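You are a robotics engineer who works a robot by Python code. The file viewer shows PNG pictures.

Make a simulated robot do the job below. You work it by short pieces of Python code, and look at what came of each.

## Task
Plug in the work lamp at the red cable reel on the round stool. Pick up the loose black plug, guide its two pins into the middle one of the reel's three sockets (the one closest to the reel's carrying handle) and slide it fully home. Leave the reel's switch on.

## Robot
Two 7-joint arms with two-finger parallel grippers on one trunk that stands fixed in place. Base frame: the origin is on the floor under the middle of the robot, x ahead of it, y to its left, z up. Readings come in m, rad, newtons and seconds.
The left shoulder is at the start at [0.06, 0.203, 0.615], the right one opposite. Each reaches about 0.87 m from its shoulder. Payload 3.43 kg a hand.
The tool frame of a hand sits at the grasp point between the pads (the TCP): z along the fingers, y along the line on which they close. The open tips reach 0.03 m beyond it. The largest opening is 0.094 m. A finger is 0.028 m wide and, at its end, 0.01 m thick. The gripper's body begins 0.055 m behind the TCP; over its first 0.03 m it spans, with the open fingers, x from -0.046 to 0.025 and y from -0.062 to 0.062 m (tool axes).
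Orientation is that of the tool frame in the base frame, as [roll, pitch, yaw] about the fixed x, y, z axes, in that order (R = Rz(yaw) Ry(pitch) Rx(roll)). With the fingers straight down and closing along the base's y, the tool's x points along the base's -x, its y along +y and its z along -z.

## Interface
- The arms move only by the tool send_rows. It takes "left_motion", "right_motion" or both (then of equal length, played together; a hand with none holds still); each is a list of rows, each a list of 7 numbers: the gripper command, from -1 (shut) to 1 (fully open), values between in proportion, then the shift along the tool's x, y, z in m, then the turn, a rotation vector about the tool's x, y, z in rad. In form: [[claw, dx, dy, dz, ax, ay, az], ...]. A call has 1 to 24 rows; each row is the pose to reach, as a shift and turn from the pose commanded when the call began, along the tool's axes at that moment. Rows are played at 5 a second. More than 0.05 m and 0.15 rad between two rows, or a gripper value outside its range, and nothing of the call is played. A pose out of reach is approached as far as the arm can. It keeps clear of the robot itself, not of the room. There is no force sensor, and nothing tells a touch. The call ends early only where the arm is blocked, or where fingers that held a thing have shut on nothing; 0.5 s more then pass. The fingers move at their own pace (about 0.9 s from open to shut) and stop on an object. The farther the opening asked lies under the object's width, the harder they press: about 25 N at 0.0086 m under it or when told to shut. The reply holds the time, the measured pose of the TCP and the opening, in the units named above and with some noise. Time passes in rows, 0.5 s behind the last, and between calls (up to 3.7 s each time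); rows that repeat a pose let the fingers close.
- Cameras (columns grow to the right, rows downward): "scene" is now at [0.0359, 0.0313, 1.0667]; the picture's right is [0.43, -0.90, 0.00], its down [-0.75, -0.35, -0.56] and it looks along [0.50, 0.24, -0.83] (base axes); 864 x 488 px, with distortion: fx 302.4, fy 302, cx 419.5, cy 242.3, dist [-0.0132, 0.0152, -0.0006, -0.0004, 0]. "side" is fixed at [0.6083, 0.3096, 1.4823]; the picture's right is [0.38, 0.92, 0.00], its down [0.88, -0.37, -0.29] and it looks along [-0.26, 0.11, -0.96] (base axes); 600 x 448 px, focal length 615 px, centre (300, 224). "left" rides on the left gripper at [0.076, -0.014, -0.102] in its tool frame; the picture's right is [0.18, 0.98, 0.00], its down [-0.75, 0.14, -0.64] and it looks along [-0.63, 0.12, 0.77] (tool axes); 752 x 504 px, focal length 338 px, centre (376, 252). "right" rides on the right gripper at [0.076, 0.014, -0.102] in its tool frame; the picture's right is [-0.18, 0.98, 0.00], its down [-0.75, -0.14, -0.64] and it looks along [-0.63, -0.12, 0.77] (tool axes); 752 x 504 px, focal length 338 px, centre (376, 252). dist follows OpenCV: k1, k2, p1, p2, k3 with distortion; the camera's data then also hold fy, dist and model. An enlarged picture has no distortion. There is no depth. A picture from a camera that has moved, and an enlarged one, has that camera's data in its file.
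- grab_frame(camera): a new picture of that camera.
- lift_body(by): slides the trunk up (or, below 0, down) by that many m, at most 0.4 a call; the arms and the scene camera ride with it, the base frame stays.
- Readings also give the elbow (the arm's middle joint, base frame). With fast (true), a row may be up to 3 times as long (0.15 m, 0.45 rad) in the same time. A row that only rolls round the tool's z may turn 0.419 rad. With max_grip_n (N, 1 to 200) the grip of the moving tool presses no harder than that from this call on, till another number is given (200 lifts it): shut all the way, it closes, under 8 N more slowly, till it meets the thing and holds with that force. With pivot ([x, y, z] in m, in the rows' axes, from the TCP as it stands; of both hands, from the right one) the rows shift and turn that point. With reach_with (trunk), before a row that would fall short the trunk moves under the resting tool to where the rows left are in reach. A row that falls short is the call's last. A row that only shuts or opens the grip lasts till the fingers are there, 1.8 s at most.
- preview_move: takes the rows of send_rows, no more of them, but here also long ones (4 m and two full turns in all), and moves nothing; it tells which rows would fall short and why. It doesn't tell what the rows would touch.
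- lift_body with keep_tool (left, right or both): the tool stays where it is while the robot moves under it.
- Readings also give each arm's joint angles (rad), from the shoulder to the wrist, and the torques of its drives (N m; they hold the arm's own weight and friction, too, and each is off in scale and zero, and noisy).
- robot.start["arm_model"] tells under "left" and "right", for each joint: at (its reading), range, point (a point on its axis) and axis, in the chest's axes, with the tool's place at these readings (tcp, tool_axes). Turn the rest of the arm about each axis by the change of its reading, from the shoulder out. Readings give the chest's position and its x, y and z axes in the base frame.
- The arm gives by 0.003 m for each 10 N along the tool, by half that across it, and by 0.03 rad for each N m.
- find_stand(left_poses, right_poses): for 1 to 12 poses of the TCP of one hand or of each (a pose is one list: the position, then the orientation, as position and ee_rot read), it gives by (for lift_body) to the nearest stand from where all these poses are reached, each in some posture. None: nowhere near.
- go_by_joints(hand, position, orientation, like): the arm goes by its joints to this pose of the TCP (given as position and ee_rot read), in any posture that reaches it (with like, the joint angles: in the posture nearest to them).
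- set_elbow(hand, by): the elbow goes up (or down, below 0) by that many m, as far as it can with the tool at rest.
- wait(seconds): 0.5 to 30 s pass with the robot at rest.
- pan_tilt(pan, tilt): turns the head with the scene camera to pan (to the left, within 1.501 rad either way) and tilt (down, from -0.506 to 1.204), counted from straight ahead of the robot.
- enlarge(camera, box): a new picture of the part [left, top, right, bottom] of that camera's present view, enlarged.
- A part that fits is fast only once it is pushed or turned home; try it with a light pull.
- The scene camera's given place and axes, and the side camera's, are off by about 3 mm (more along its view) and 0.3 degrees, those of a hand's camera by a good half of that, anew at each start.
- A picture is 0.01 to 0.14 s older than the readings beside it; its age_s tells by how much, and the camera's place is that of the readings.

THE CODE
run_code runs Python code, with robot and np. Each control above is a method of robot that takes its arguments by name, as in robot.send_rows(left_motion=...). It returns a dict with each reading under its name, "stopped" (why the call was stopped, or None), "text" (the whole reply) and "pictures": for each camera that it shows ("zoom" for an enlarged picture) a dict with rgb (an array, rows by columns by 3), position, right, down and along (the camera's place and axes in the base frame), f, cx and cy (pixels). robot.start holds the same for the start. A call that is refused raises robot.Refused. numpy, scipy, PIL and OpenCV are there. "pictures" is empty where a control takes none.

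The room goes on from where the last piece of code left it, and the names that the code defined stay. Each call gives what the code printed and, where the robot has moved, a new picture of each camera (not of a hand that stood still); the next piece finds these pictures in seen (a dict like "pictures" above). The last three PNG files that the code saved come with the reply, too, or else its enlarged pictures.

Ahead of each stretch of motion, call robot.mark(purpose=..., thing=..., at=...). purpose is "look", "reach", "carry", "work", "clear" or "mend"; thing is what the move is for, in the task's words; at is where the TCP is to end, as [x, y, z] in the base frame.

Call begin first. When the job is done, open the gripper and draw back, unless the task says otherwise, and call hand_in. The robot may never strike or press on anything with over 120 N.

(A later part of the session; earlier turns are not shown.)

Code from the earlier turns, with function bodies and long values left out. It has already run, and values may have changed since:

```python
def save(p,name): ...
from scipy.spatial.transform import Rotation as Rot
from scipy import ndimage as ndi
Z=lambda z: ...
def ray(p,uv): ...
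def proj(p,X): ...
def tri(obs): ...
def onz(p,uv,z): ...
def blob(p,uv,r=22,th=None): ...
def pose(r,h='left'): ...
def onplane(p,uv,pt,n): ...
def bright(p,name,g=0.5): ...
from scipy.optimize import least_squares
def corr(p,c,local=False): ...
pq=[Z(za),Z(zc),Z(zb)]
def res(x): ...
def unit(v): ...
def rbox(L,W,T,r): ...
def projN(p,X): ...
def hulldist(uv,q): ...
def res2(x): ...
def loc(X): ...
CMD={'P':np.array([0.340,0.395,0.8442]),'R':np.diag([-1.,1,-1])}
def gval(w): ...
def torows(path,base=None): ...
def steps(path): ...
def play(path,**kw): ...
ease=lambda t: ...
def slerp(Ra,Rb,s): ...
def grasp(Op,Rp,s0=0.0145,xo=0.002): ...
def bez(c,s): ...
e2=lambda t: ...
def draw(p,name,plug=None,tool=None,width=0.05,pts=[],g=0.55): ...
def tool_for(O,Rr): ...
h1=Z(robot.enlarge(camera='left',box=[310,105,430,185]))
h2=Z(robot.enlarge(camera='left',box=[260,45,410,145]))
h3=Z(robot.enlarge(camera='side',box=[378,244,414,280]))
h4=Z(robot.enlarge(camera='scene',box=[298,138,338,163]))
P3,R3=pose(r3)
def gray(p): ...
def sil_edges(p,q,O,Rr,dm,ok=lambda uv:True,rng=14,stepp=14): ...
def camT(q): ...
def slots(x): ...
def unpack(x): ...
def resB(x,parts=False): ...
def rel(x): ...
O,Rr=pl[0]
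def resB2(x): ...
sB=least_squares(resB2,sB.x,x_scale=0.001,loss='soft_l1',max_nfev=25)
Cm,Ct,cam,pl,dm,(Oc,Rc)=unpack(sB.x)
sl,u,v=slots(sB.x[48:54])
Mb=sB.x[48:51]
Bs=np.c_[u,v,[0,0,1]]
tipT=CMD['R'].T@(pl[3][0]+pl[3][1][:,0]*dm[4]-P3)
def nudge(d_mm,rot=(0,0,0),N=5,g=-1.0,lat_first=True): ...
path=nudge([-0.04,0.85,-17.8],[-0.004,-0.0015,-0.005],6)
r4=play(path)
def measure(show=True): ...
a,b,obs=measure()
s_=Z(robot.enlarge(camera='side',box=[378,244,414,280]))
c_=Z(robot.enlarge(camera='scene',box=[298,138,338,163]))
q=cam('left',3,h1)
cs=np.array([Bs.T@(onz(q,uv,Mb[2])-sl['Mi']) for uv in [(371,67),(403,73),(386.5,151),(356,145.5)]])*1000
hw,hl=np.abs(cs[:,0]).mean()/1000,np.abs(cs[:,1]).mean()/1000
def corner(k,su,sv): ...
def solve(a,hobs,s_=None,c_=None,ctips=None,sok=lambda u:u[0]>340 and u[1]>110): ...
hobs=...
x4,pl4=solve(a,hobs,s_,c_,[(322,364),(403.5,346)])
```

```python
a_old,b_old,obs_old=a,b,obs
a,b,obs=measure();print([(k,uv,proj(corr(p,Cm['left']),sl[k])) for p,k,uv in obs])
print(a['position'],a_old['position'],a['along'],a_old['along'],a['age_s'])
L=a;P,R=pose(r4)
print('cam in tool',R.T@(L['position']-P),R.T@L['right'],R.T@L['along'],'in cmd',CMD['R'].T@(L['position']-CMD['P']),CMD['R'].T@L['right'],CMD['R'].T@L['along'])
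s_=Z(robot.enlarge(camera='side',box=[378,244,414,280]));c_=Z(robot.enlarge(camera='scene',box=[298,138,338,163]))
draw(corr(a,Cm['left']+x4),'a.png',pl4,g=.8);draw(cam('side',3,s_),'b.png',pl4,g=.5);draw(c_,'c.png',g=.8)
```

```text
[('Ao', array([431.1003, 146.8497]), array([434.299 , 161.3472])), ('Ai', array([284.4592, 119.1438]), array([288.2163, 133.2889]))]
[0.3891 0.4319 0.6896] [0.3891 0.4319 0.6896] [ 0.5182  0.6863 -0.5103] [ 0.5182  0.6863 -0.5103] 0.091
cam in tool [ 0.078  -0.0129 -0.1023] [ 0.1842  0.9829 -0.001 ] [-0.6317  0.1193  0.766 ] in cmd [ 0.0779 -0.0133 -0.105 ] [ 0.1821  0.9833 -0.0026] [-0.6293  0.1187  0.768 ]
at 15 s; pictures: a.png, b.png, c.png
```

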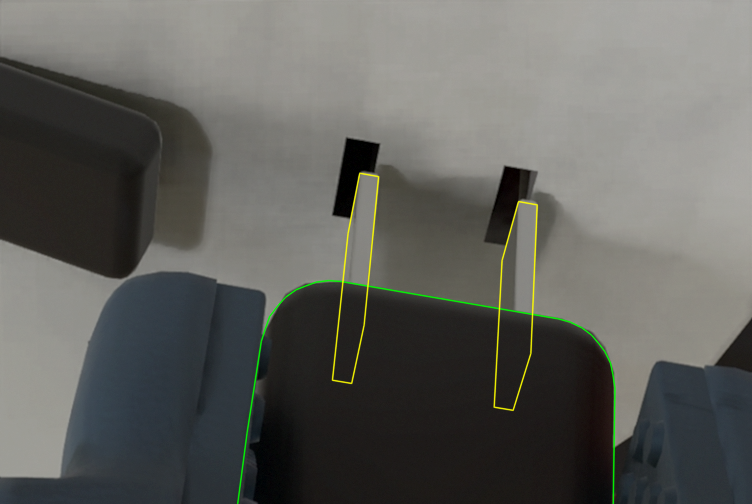

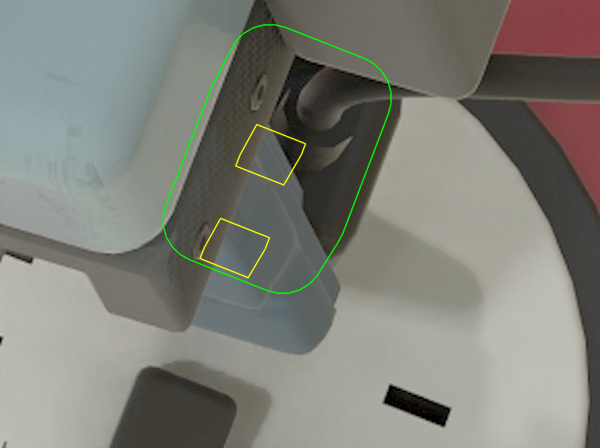

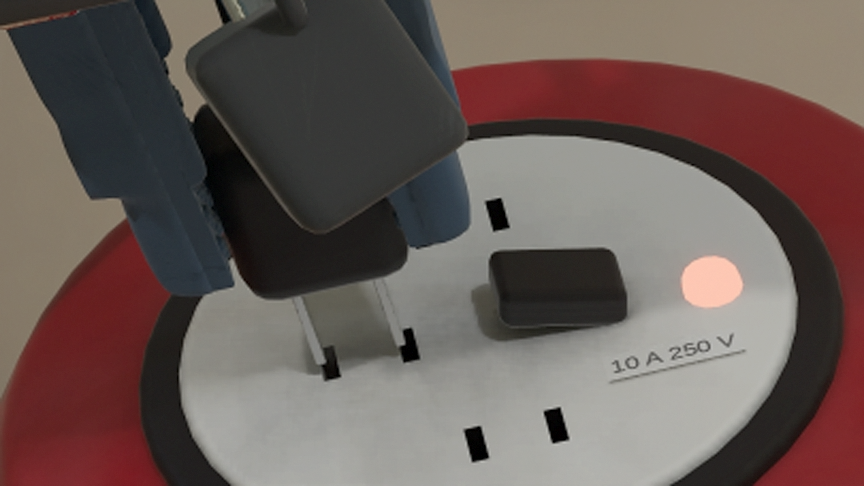

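```python
print([blob(h2,uv,r=70) for uv in((532,133),(395,104))])
obs=[(b,k,blob(b,uv,r=75)) for p,k,uv in obs];print([o[2] for o in obs])
def corner(k,su,sv): return sl[k]+u*su*hw+v*(0.00416 if sv>0 else -0.00393)
hobs=[(p,sl[k],uv,.4) for p,k,uv in obs]+[(a,corner('Mi',1,-1),(346.5,138),1),(a,corner('Mi',-1,-1),(380.5,143.5),1),(a,corner('Mi',1,1),(332.5,215),1),(a,corner('Mo',1,-1),(504.5,165.5),1),(a,corner('Mo',-1,-1),(537.5,171),1),(a,corner('Mo',1,1),(484,241),1)]
_se=sil_edges
def sil_edges(p,q,O,Rr,dm,ok=lambda uv:True,rng=22,stepp=10): return _se(p,q,O,Rr,dm,ok,rng,stepp)
x4,pl4=solve(a,hobs,s_,c_,[(322,364),(403.5,346)])
draw(cam('side',3,s_),'b.png',pl4,g=.5)
```

```text
[array([532.957, 132.442]), array([395.3425, 103.7346])]
[array([432.0949, 138.1964]), array([284.8007, 109.7324])]
tip [-0.8229  0.1328  2.7433] rot [ 0.0015  0.0006 -0.0021] res [ 0.3  1.2  1.4 -0.2 -0.5 -0.   0.7  0.5 -0.1  0.3 -0.5 -0.8 -0.7 -0.3 -0.5 -0.   0.1 -0.1  0.3  0.3  0.4  0.5 -0.3  0.   0.2  0.1  0.1  0.2  0.1  0.1  0.2
  0.2  0.1 -0.2 -0.2 -0.2 -0.9 -0.8 -1.9 -1.  -0.9 -2.4 -1. ]
at 15 s; pictures: b.png
```

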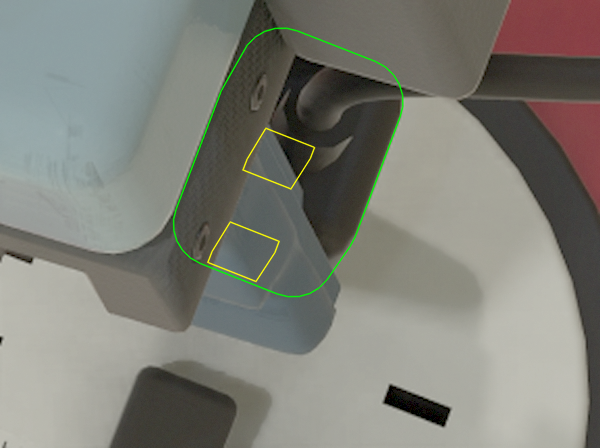

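```python
def way(ds,g=-1.0): return [(CMD['P']+Bs@np.array(d)/1000,CMD['R'].copy(),g) for d in ds]
path=way([[.5,0,-.3],[.85,0,-.9],[.85,0,-1.8],[.85,0,-3.2],[.85,0,-4.4],[.85,0,-5]])
robot.mark(purpose='work',thing="guide the plug's two pins into the middle socket",at=[float(x) for x in path[-1][0]])
r5=play(path)
def measure():
    a=Z(robot.enlarge(camera='left',box=[310,115,430,195]));b=Z(robot.enlarge(camera='left',box=[275,70,425,170]));obs=[]
    for k in('Ao','Ai'): obs.append((b,k,blob(b,proj(corr(b,Cm['left']),sl[k]),r=85)))
    s_=Z(robot.enlarge(camera='side',box=[378,244,414,280]));c_=Z(robot.enlarge(camera='scene',box=[298,138,338,163]))
    draw(a,'a.png',g=.7);draw(s_,'b.png',g=.5);draw(c_,'c.png',g=.7)
    return a,b,obs,s_,c_
a,b,obs,s_,c_=measure();print([o[2] for o in obs])
x5,pl5=solve(a,[(p,sl[k],uv,.4) for p,k,uv in obs],s_,sok=lambda u:u[0]>340 and u[1]>125)
```

```text
stopped None t 16.1 P [0.4557 0.518  0.6144] err mm [-1.4957  0.3463  2.2882] rot err [ 0.     0.005 -0.001] grip 0.025
 q [0.223, 0.129, -0.286, 1.758, -0.489, 0.794, 0.504] tau [-3.41, -11.38, 2.73, -6.62, -0.09, -0.59, -0.08] chest [0.0011, 0.001, 0.6135]
[array([457.8904, 164.8267]), array([307.9108, 136.356 ])]
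tip [ 1.8591  0.1267 -3.4423] rot [ 0.001   0.0018 -0.0016] res [ 0.  -0.1  0.3  0.2 -0.1  0.1  0.4  0.  -0.4 -0.1  1.4  0.5  0.1  0.1  0.1  0.2  0.1  0.2 -0.1 -0.2 -0.3 -0.2 -0.2 -0.6]
at 16 s; pictures: scene, left, side, a.png, b.png, c.png
```

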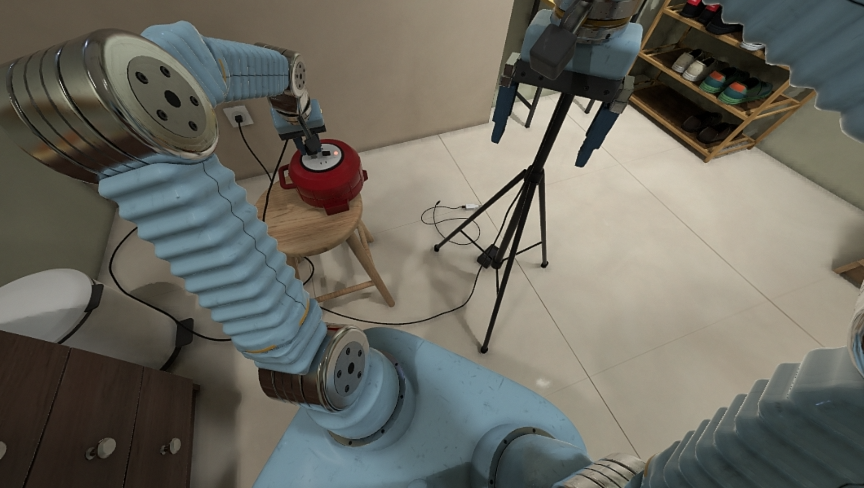

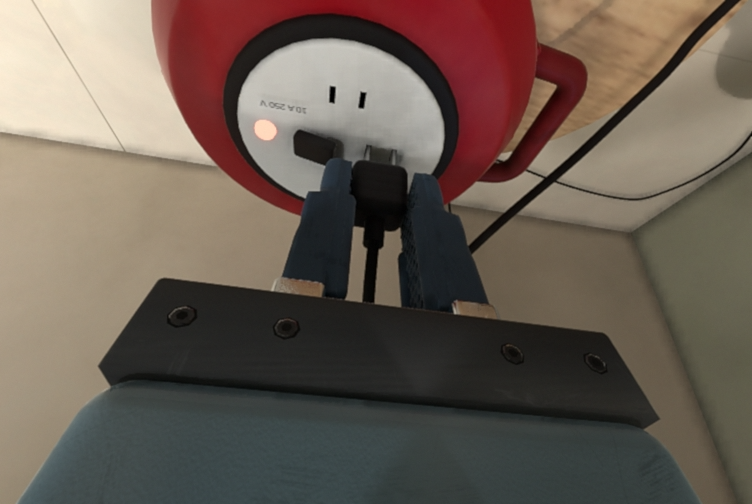

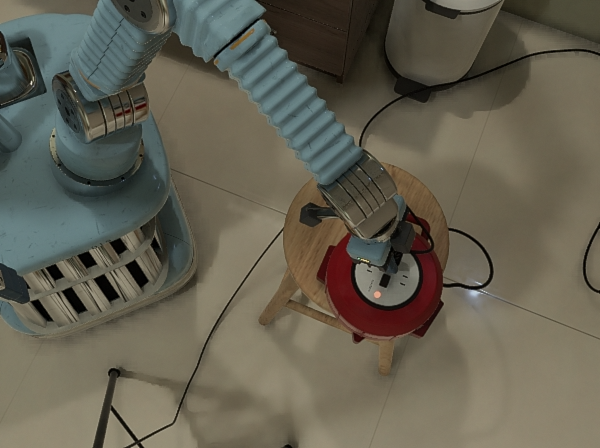

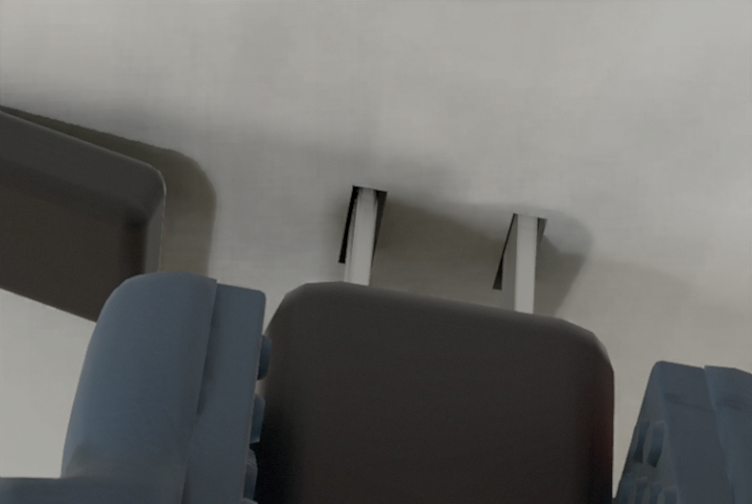

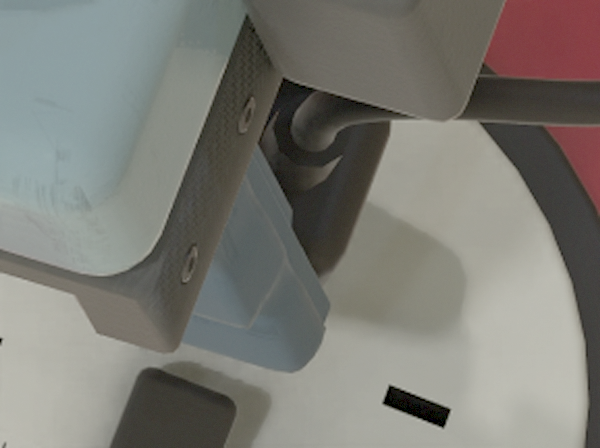

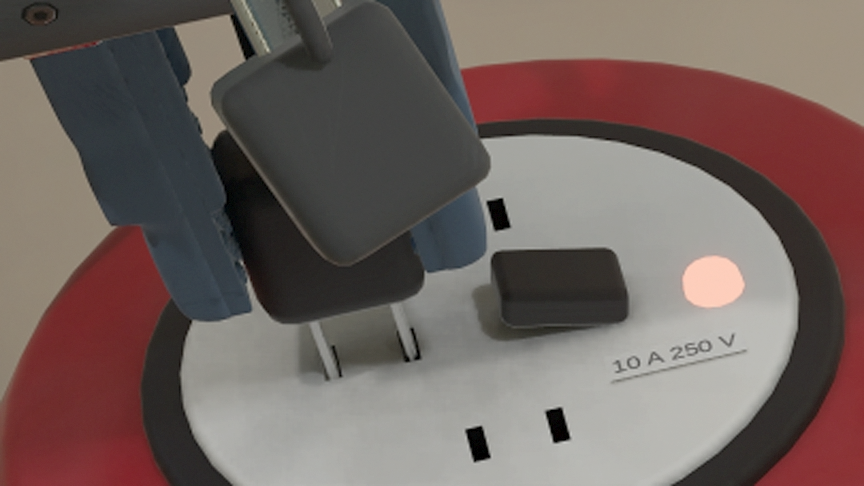

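```python
path=nudge([0,0,-16],N=8)
robot.mark(purpose='work',thing="slide the plug fully home in the middle socket",at=[float(x) for x in path[-1][0]])
r6=play(path)
def blob(p,uv,r=85):
    g=p['rgb'].astype(float).mean(2);u_,v_=int(uv[0]),int(uv[1]);w=g[v_-r:v_+r+1,u_-r:u_+r+1];l,n=ndi.label(w<np.median(w)*0.7)
    cs=[np.array(np.nonzero(l==k)).mean(1)[::-1] for k in range(1,n+1) if (l==k).sum()>300]
    c=min(cs,key=lambda c:np.linalg.norm(c-r));return c+[u_-r+.5,v_-r+.5]
a,b,obs,s_,c_=measure();print([o[2] for o in obs])
x6,pl6=solve(a,[(p,sl[k],uv,.4) for p,k,uv in obs],s_,sok=lambda u:u[0]>335 and u[1]>150)
```

```text
stopped None t 18.0 P [0.4555 0.5163 0.6027] err mm [-1.6957 -1.3537  6.5882] rot err [ 0.0105 -0.0029 -0.0013] grip 0.025
 q [0.225, 0.138, -0.295, 1.789, -0.508, 0.749, 0.527] tau [-2.51, -5.87, 2.75, -2.57, 0.57, 0.29, -0.07] chest [0.0007, 0.0006, 0.6135]
[array([428.0295, 235.7205]), array([271.7471, 207.0108])]
tip [  0.0403   0.226  -12.665 ] rot [ 0.0124  0.0044 -0.001 ] res [-0.1  0.1  0.7 -0.1 -0.  -0.1 -0.  -0.1  0.   0.1  0.5  0.4 -0.  -0.  -0.  -0.1 -0.  -0.  -0.1 -0.1 -0.1]
at 18 s; pictures: scene, left, side, a.png, b.png, c.png
```

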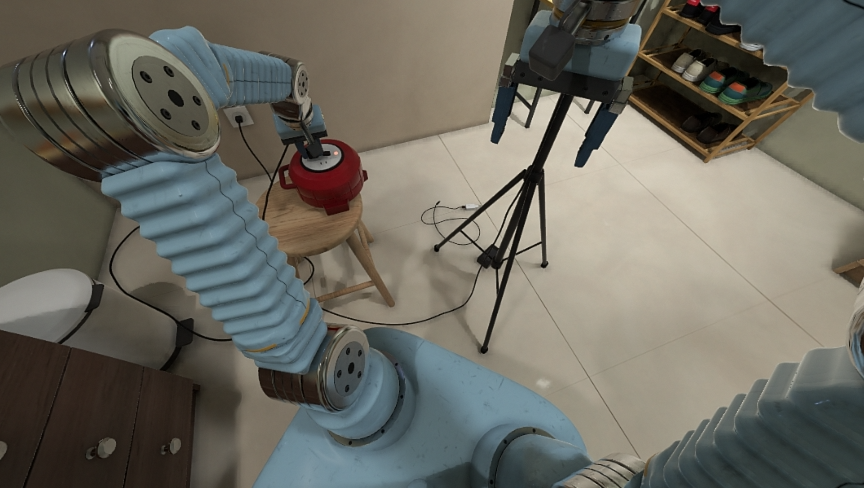

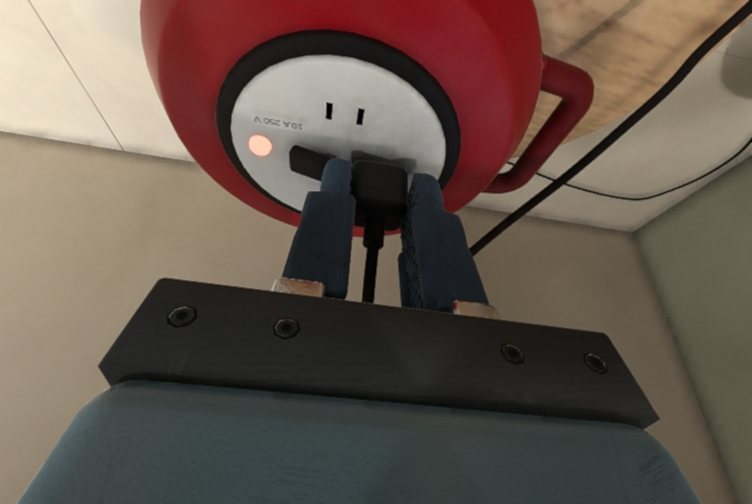

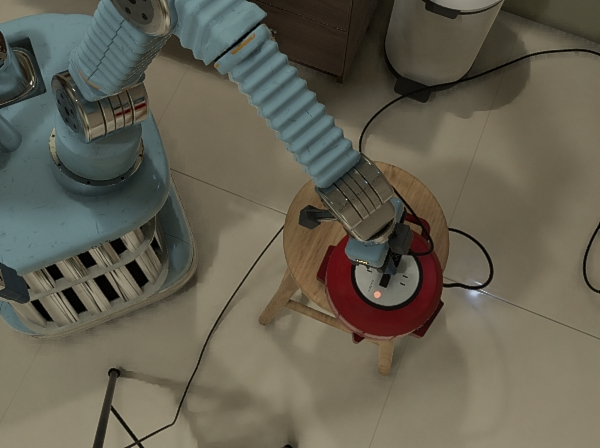

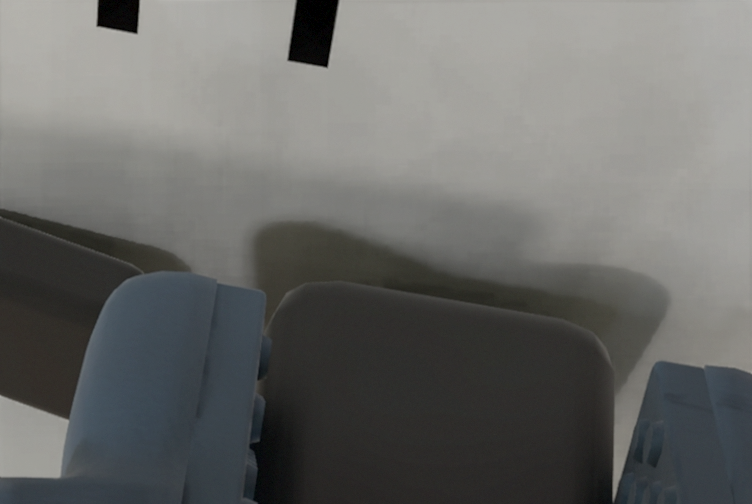

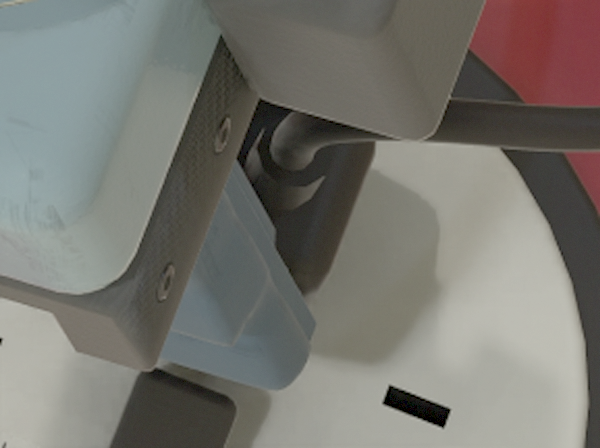

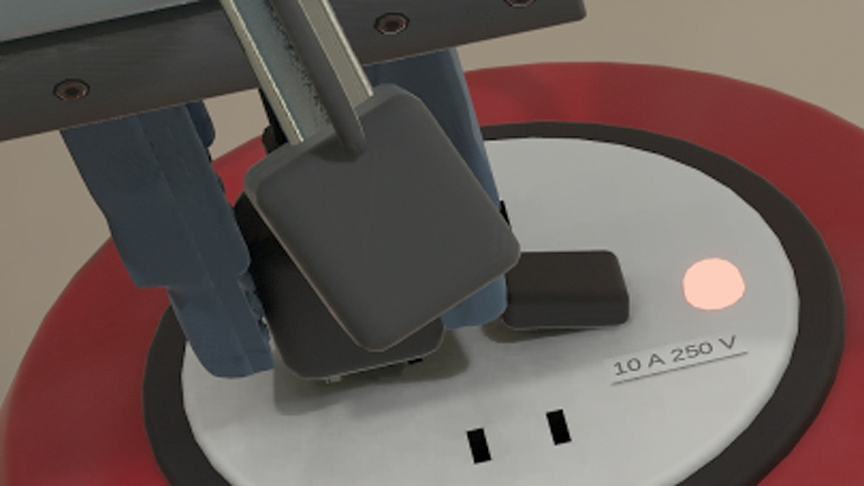

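```python
path=nudge([0,0.5,-6],N=5)
robot.mark(purpose='work',thing="slide the plug fully home in the middle socket",at=[float(x) for x in path[-1][0]])
r7=play(path)
a,b,obs,s_,c_=measure();print([o[2] for o in obs])
x7,pl7=solve(a,[(p,sl[k],uv,.4) for p,k,uv in obs],s_,sok=lambda u:u[0]>330 and u[1]>160)
```

```text
stopped None t 19.1 P [0.4573 0.5167 0.6   ] err mm [-0.2483 -1.3081  9.8882] rot err [ 0.0099 -0.0049  0.001 ] grip 0.025
 q [0.229, 0.141, -0.295, 1.792, -0.504, 0.737, 0.524] tau [-0.8, -2.79, 0.91, -0.03, 0.44, 0.59, -0.1] chest [0.0005, 0.0001, 0.615]
[array([425.2386, 258.2207]), array([267.2646, 229.479 ])]
tip [  0.1153   0.3163 -15.5305] rot [ 0.0129  0.0008 -0.0019] res [ 1.2  0.3  0.1 -0.1  0.1  0.3 -0.   0.2  0.1 -0.2  0.1 -0.   0.1  0.1  0.1 -0.  -0.  -0.  -0.  -0.  -0.  -0.1]
at 19 s; pictures: scene, side, a.png, b.png, c.png
```

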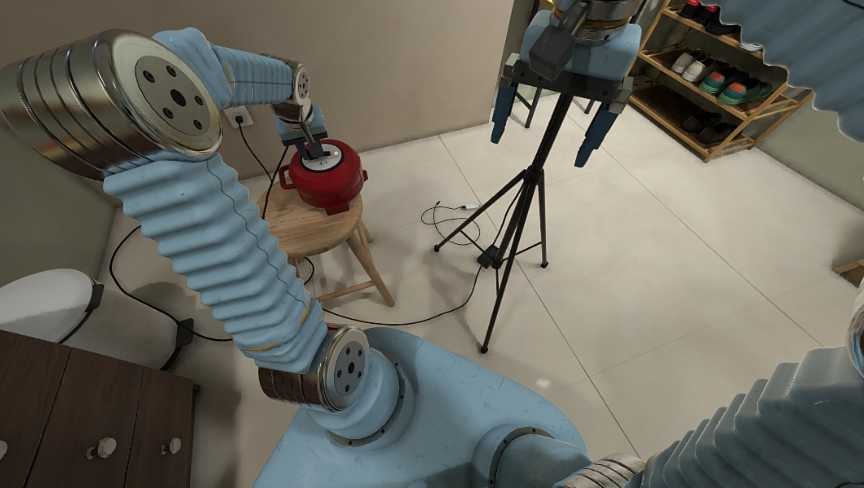

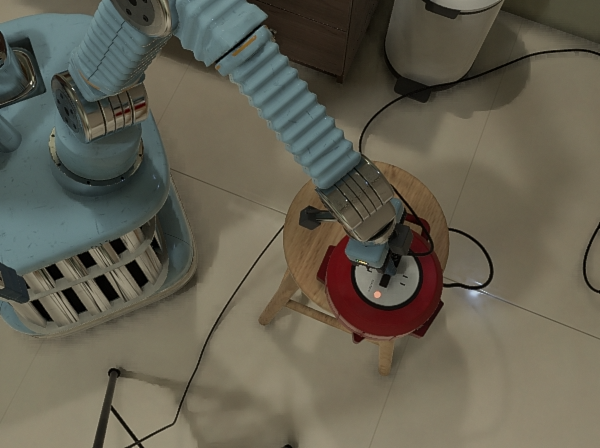

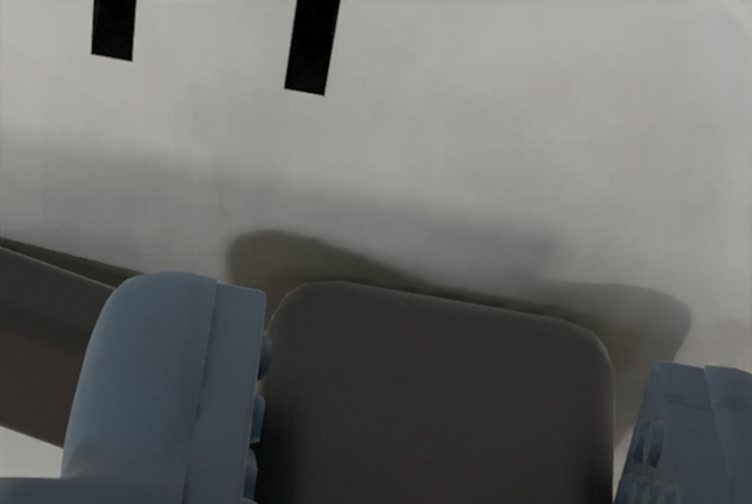

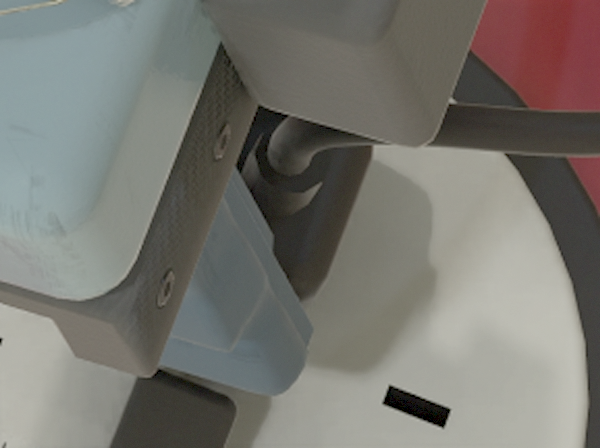

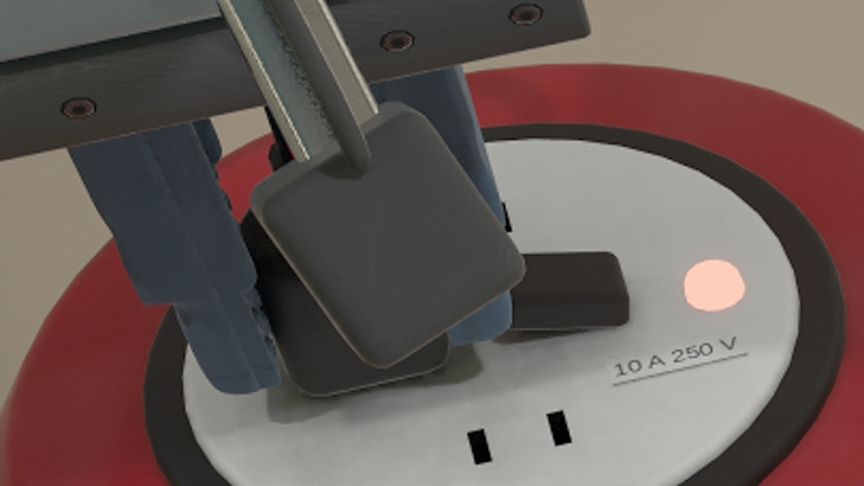

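```python
path=nudge([0,0.2,-2.5],N=3)
robot.mark(purpose='work',thing="press the plug fully home in the middle socket",at=[float(x) for x in path[-1][0]])
r8=play(path)
a,b,obs,s_,c_=measure();print([o[2] for o in obs])
x8,pl8=solve(a,[(p,sl[k],uv,.4) for p,k,uv in obs],s_,sok=lambda u:u[0]>330 and u[1]>160)
```

```text
stopped None t 19.7 P [0.4573 0.5168 0.5999] err mm [-0.3894 -1.3499 12.2882] rot err [ 0.0086 -0.0063  0.0003] grip 0.025
 q [0.23, 0.143, -0.295, 1.791, -0.503, 0.737, 0.522] tau [-0.54, 0.41, 0.55, 1.11, 0.38, 0.23, -0.03] chest [0.0003, -0.0001, 0.615]
[array([424.6749, 258.6136]), array([266.7221, 229.4893])]
tip [  0.0802   0.29   -15.5646] rot [ 0.0129 -0.0004 -0.0014] res [ 1.2  0.3  0.1 -0.1  0.2  0.1 -0.1 -0.   0.1  0.   0.1  0.   0.   0.   0.  -0.1 -0.1  0.   0.  -0.1 -0.2 -0.1]
at 20 s; pictures: scene, side, a.png, b.png, c.png
```

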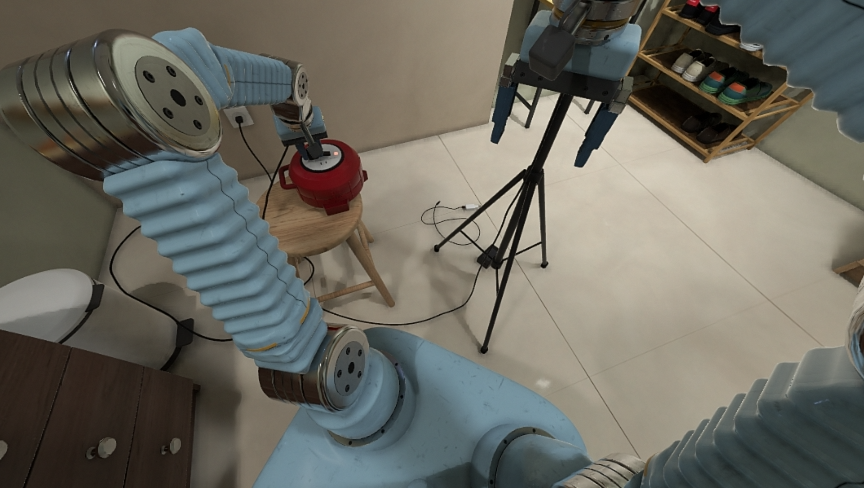

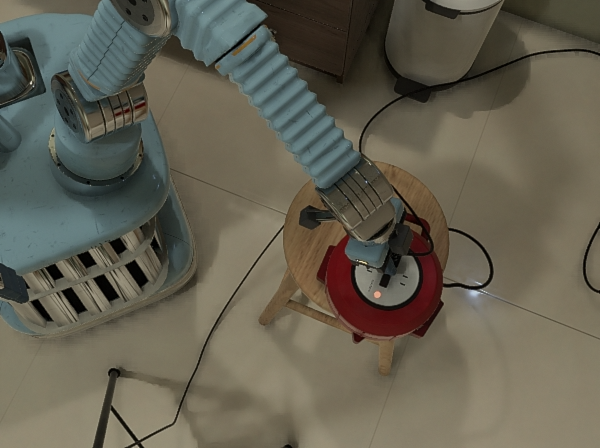

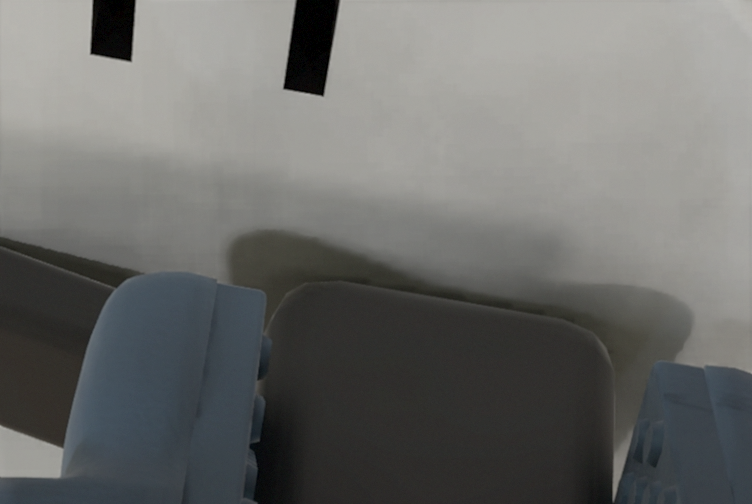

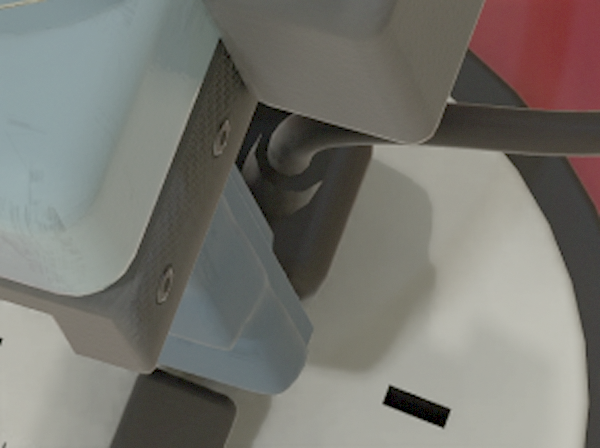

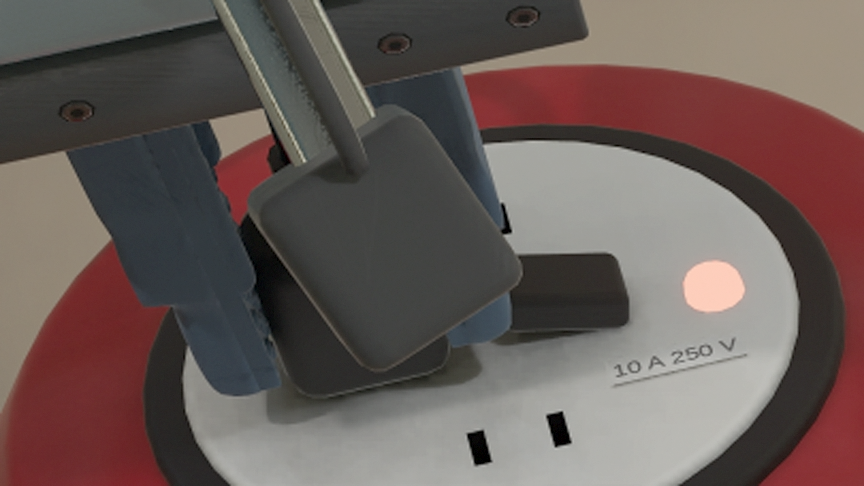

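```python
path=nudge([0,-0.7,-11.2],N=6,lat_first=False)
robot.mark(purpose='work',thing="check the plug with a light pull",at=[float(x) for x in path[-1][0]])
r9=play(path)
a,b,obs,s_,c_=measure();print([o[2] for o in obs])
x9,pl9=solve(a,[(p,sl[k],uv,.4) for p,k,uv in obs],s_,sok=lambda u:u[0]>330 and u[1]>160)
```

```text
stopped None t 21.0 P [0.4557 0.5167 0.5966] err mm [-1.4957 -0.9537 20.1882] rot err [ 0.0165 -0.021  -0.0005] grip 0.025
 q [0.23, 0.143, -0.3, 1.81, -0.513, 0.702, 0.534] tau [0.92, 6.99, -0.37, 6.87, 1.03, 1.61, -0.09] chest [0.0003, -0.0015, 0.6141]
[array([422.1253, 285.8425]), array([261.2071, 255.5997])]
tip [  0.1602   1.2008 -19.1167] rot [ 0.0292 -0.0052  0.001 ] res [ 0.3 -0.1  1.2 -0.   0.1  0.  -0.1 -0.1  0.2  0.   0.2  0.1  0.2  0.1  0.   0.   0.  -0.2 -0.1 -0.1 -0.2]
at 21 s; pictures: scene, left, side, a.png, b.png, c.png
```

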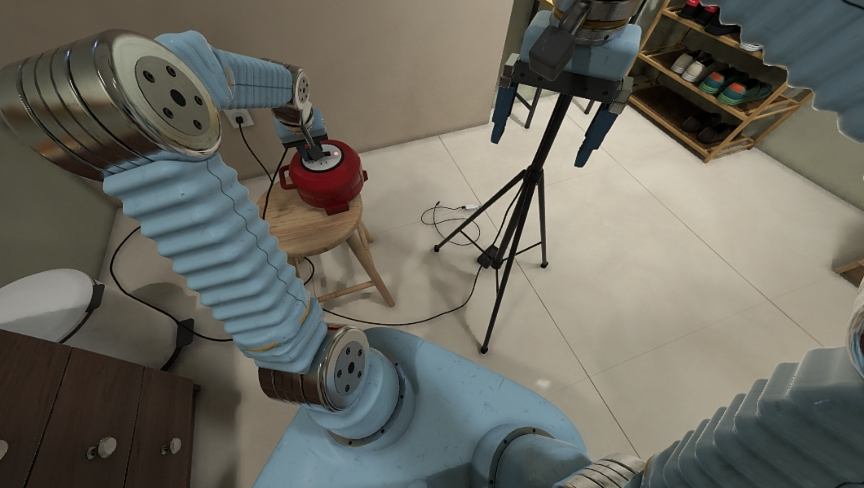

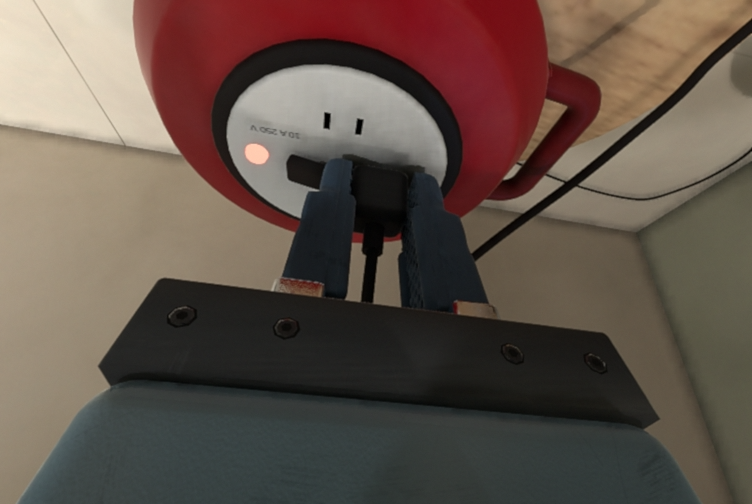

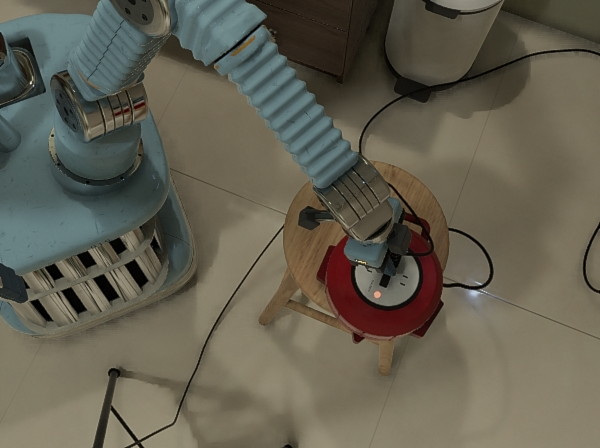

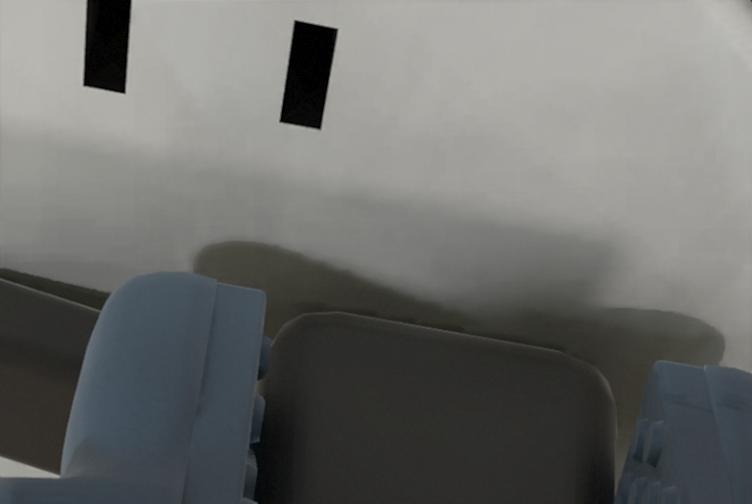

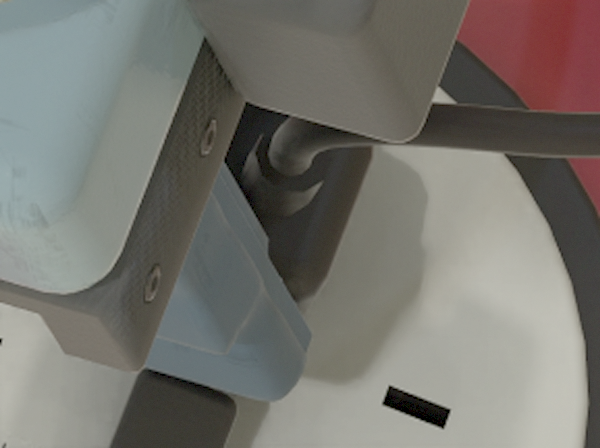

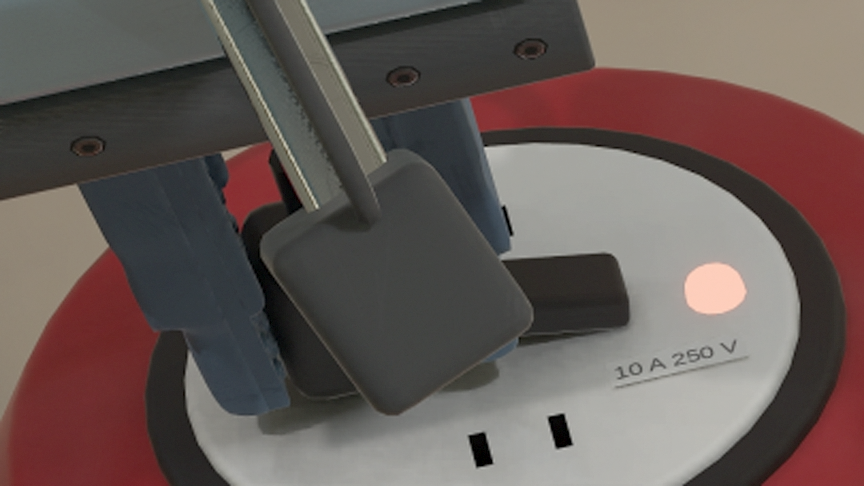

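```python
path=nudge([0,0,+17.5],N=6,lat_first=False)
assert path[-1][0][2]>CMD['P'][2]
robot.mark(purpose='mend',thing="take the excess load off the seated plug",at=[float(x) for x in path[-1][0]])
r10=play(path)
a,b,obs,s_,c_=measure();print([o[2] for o in obs])
```

```text
stopped None t 22.5 P [0.4555 0.5174 0.5968] err mm [-1.6957 -0.2537  2.8882] rot err [ 0.0066 -0.0069 -0.0013] grip 0.0249
 q [0.23, 0.143, -0.297, 1.798, -0.503, 0.73, 0.522] tau [-3.92, -10.61, 2.51, -4.64, 0.06, 0.3, -0.06] chest [0.0013, 0.0008, 0.6132]
[array([421.7672, 281.6154]), array([260.9664, 252.2196])]
at 23 s; pictures: scene, side, a.png, b.png, c.png
```

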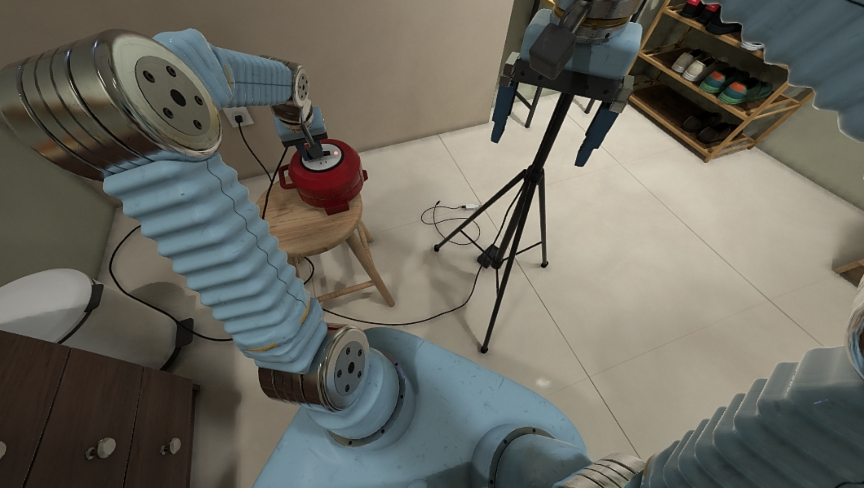

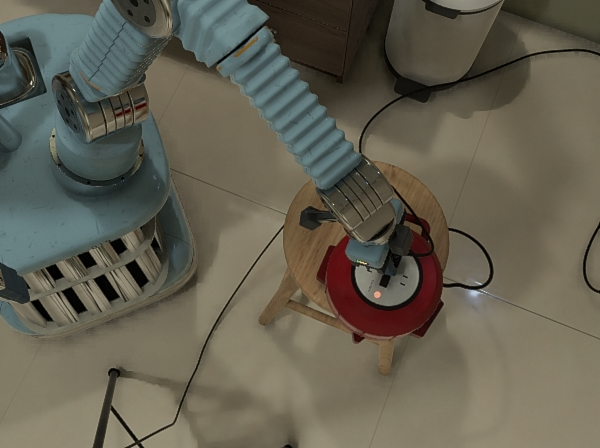

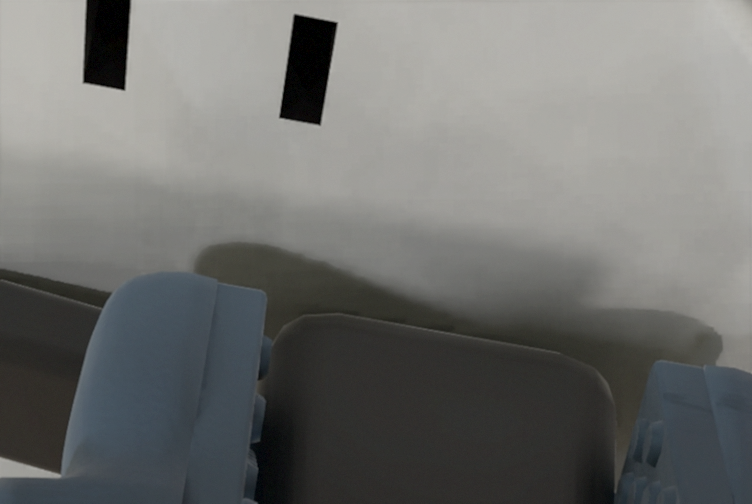

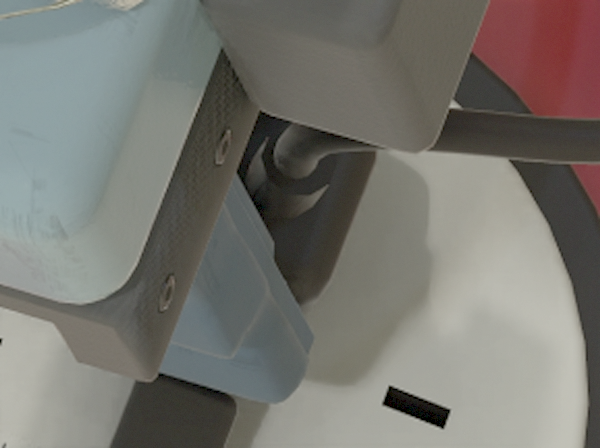

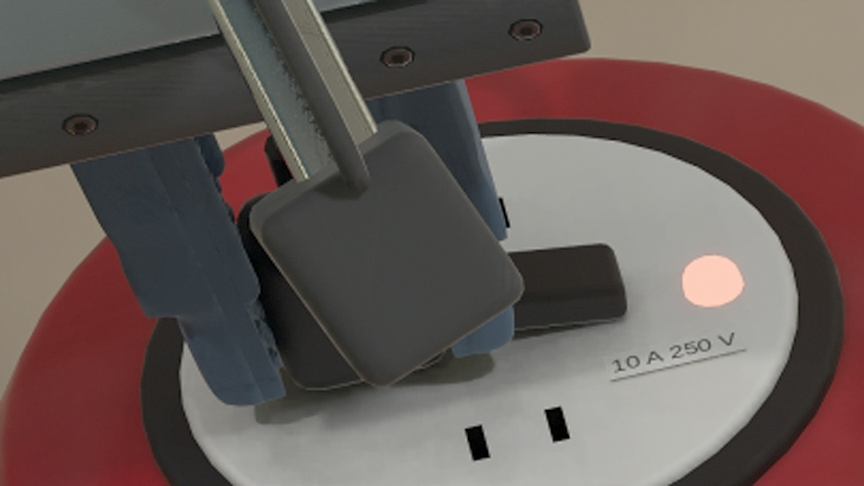

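```python
k1=Z(robot.enlarge(camera='scene',box=[308,144,342,164]));k2=Z(robot.enlarge(camera='left',box=[265,135,355,200]));k3=Z(robot.enlarge(camera='side',box=[370,255,405,292]))
bright(k1,'a.png');bright(k2,'b.png');bright(k3,'c.png')
```

```text
at 23 s; pictures: a.png, b.png, c.png
```

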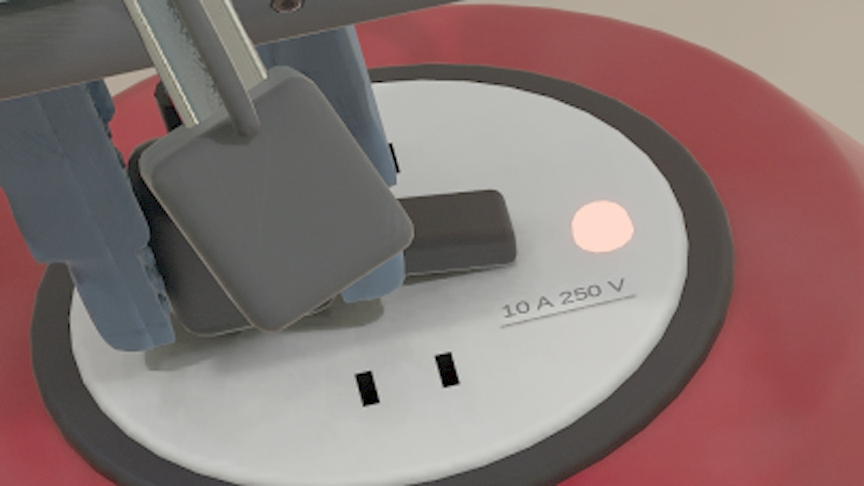

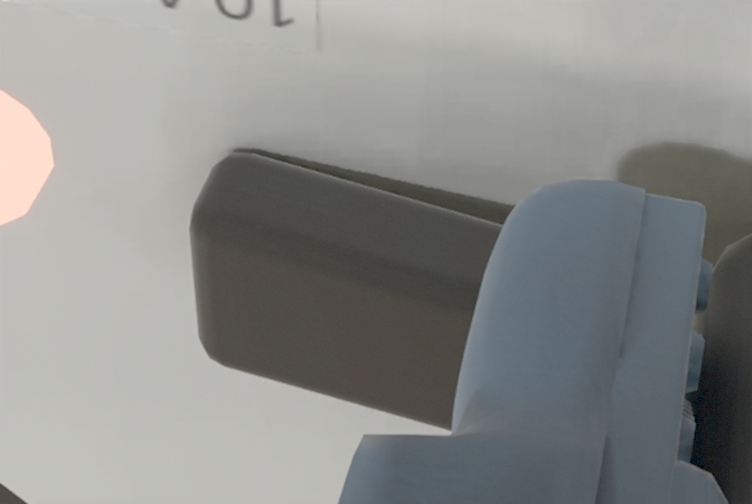

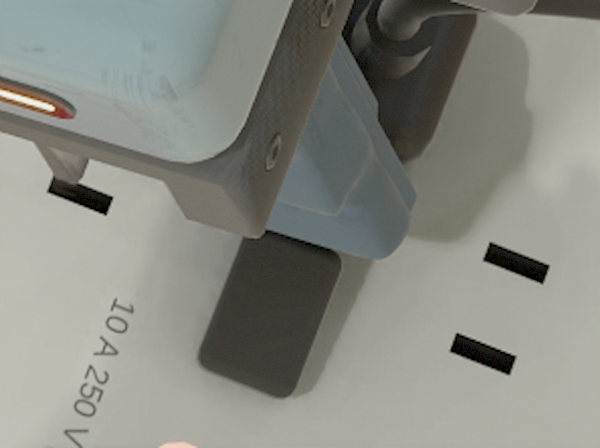

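```python
path=nudge([0,-0.2,+2.2],N=3,lat_first=False)
assert path[-1][0][2]>CMD['P'][2]
robot.mark(purpose='work',thing="check the plug with a light pull",at=[float(x) for x in path[-1][0]])
r11=play(path)
a,b,obs,s_,c_=measure();print([o[2] for o in obs])
```

```text
stopped None t 23.2 P [0.4556 0.5177 0.5969] err mm [-1.4546  0.1881  0.7882] rot err [ 0.0002 -0.0005 -0.0013] grip 0.0249
 q [0.232, 0.145, -0.297, 1.792, -0.496, 0.737, 0.515] tau [-3.0, -11.6, 2.24, -6.74, -0.22, 0.08, -0.03] chest [0.0015, 0.001, 0.6134]
[array([422.2517, 279.6381]), array([261.5059, 250.2531])]
at 23 s; pictures: scene, side, a.png, b.png, c.png
```

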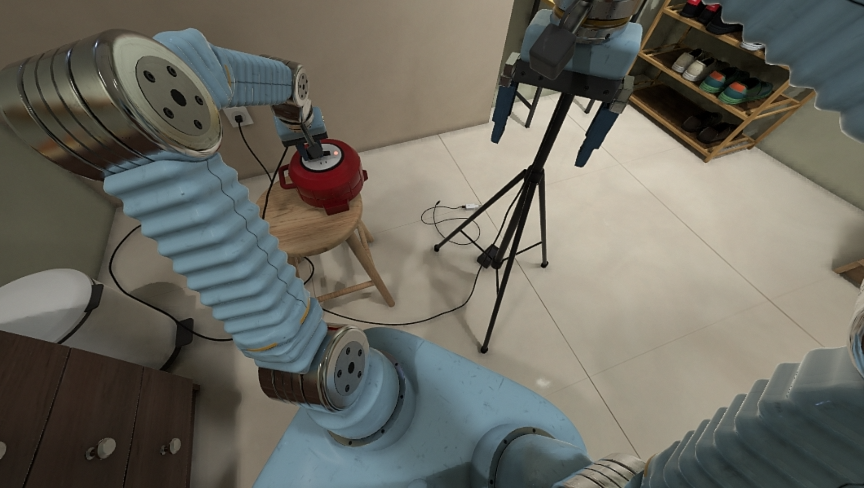

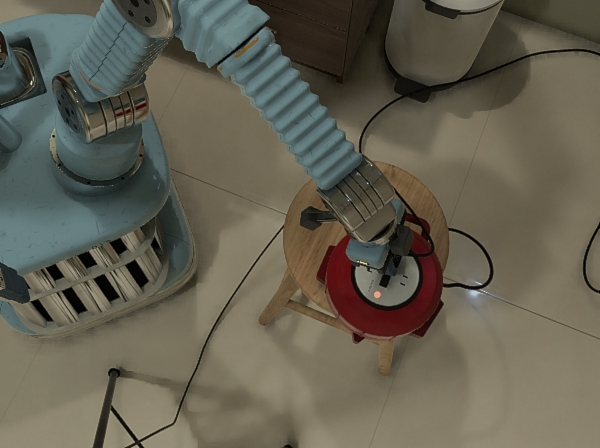

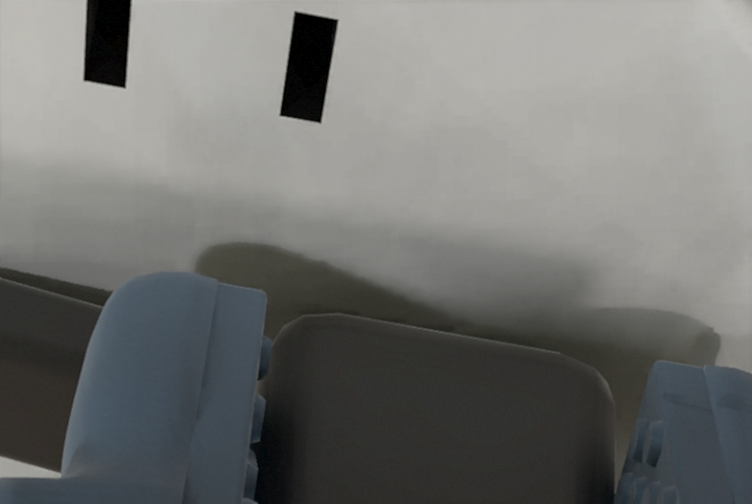

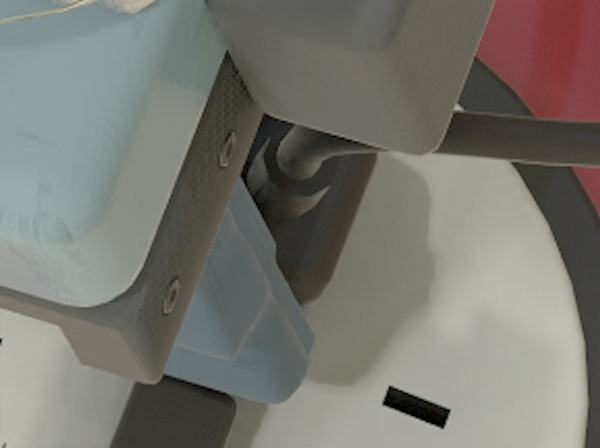

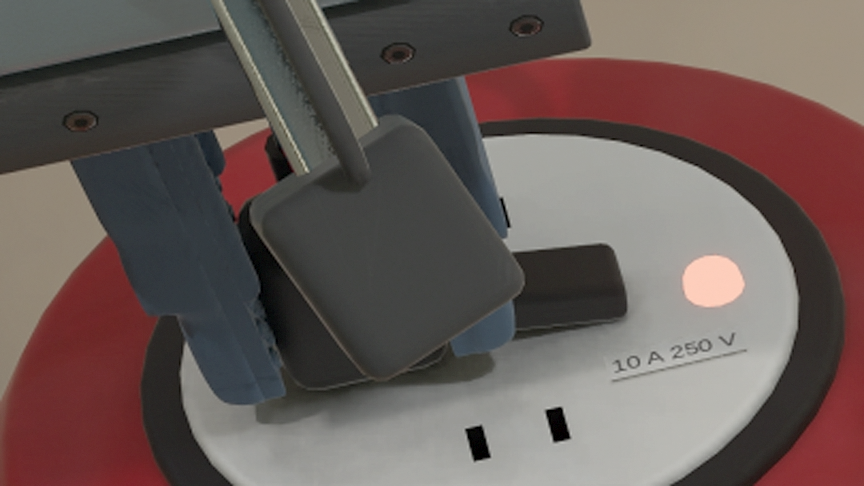

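```python
path=nudge([0,-0.3,+4.5],N=5,lat_first=False)
assert path[-1][0][2]>CMD['P'][2]
robot.mark(purpose='clear',thing="let go of the plug, keeping clear of the reel's switch",at=[float(x) for x in path[-1][0]])
r12=play(path,max_grip_n=2)
a,b,obs,s_,c_=measure();print([o[2] for o in obs])
```

```text
stopped None t 24.5 P [0.4567 0.5171 0.6005] err mm [-0.143  -0.1993 -0.1118] rot err [0.0007 0.0043 0.001 ] grip 0.0261
 q [0.227, 0.141, -0.295, 1.785, -0.499, 0.756, 0.52] tau [-5.07, -13.72, 3.95, -7.6, 0.1, -0.85, -0.1] chest [0.0015, 0.0011, 0.6135]
[array([424.8466, 264.5241]), array([267.4442, 235.8761])]
at 24 s; pictures: scene, left, side, a.png, b.png, c.png
```

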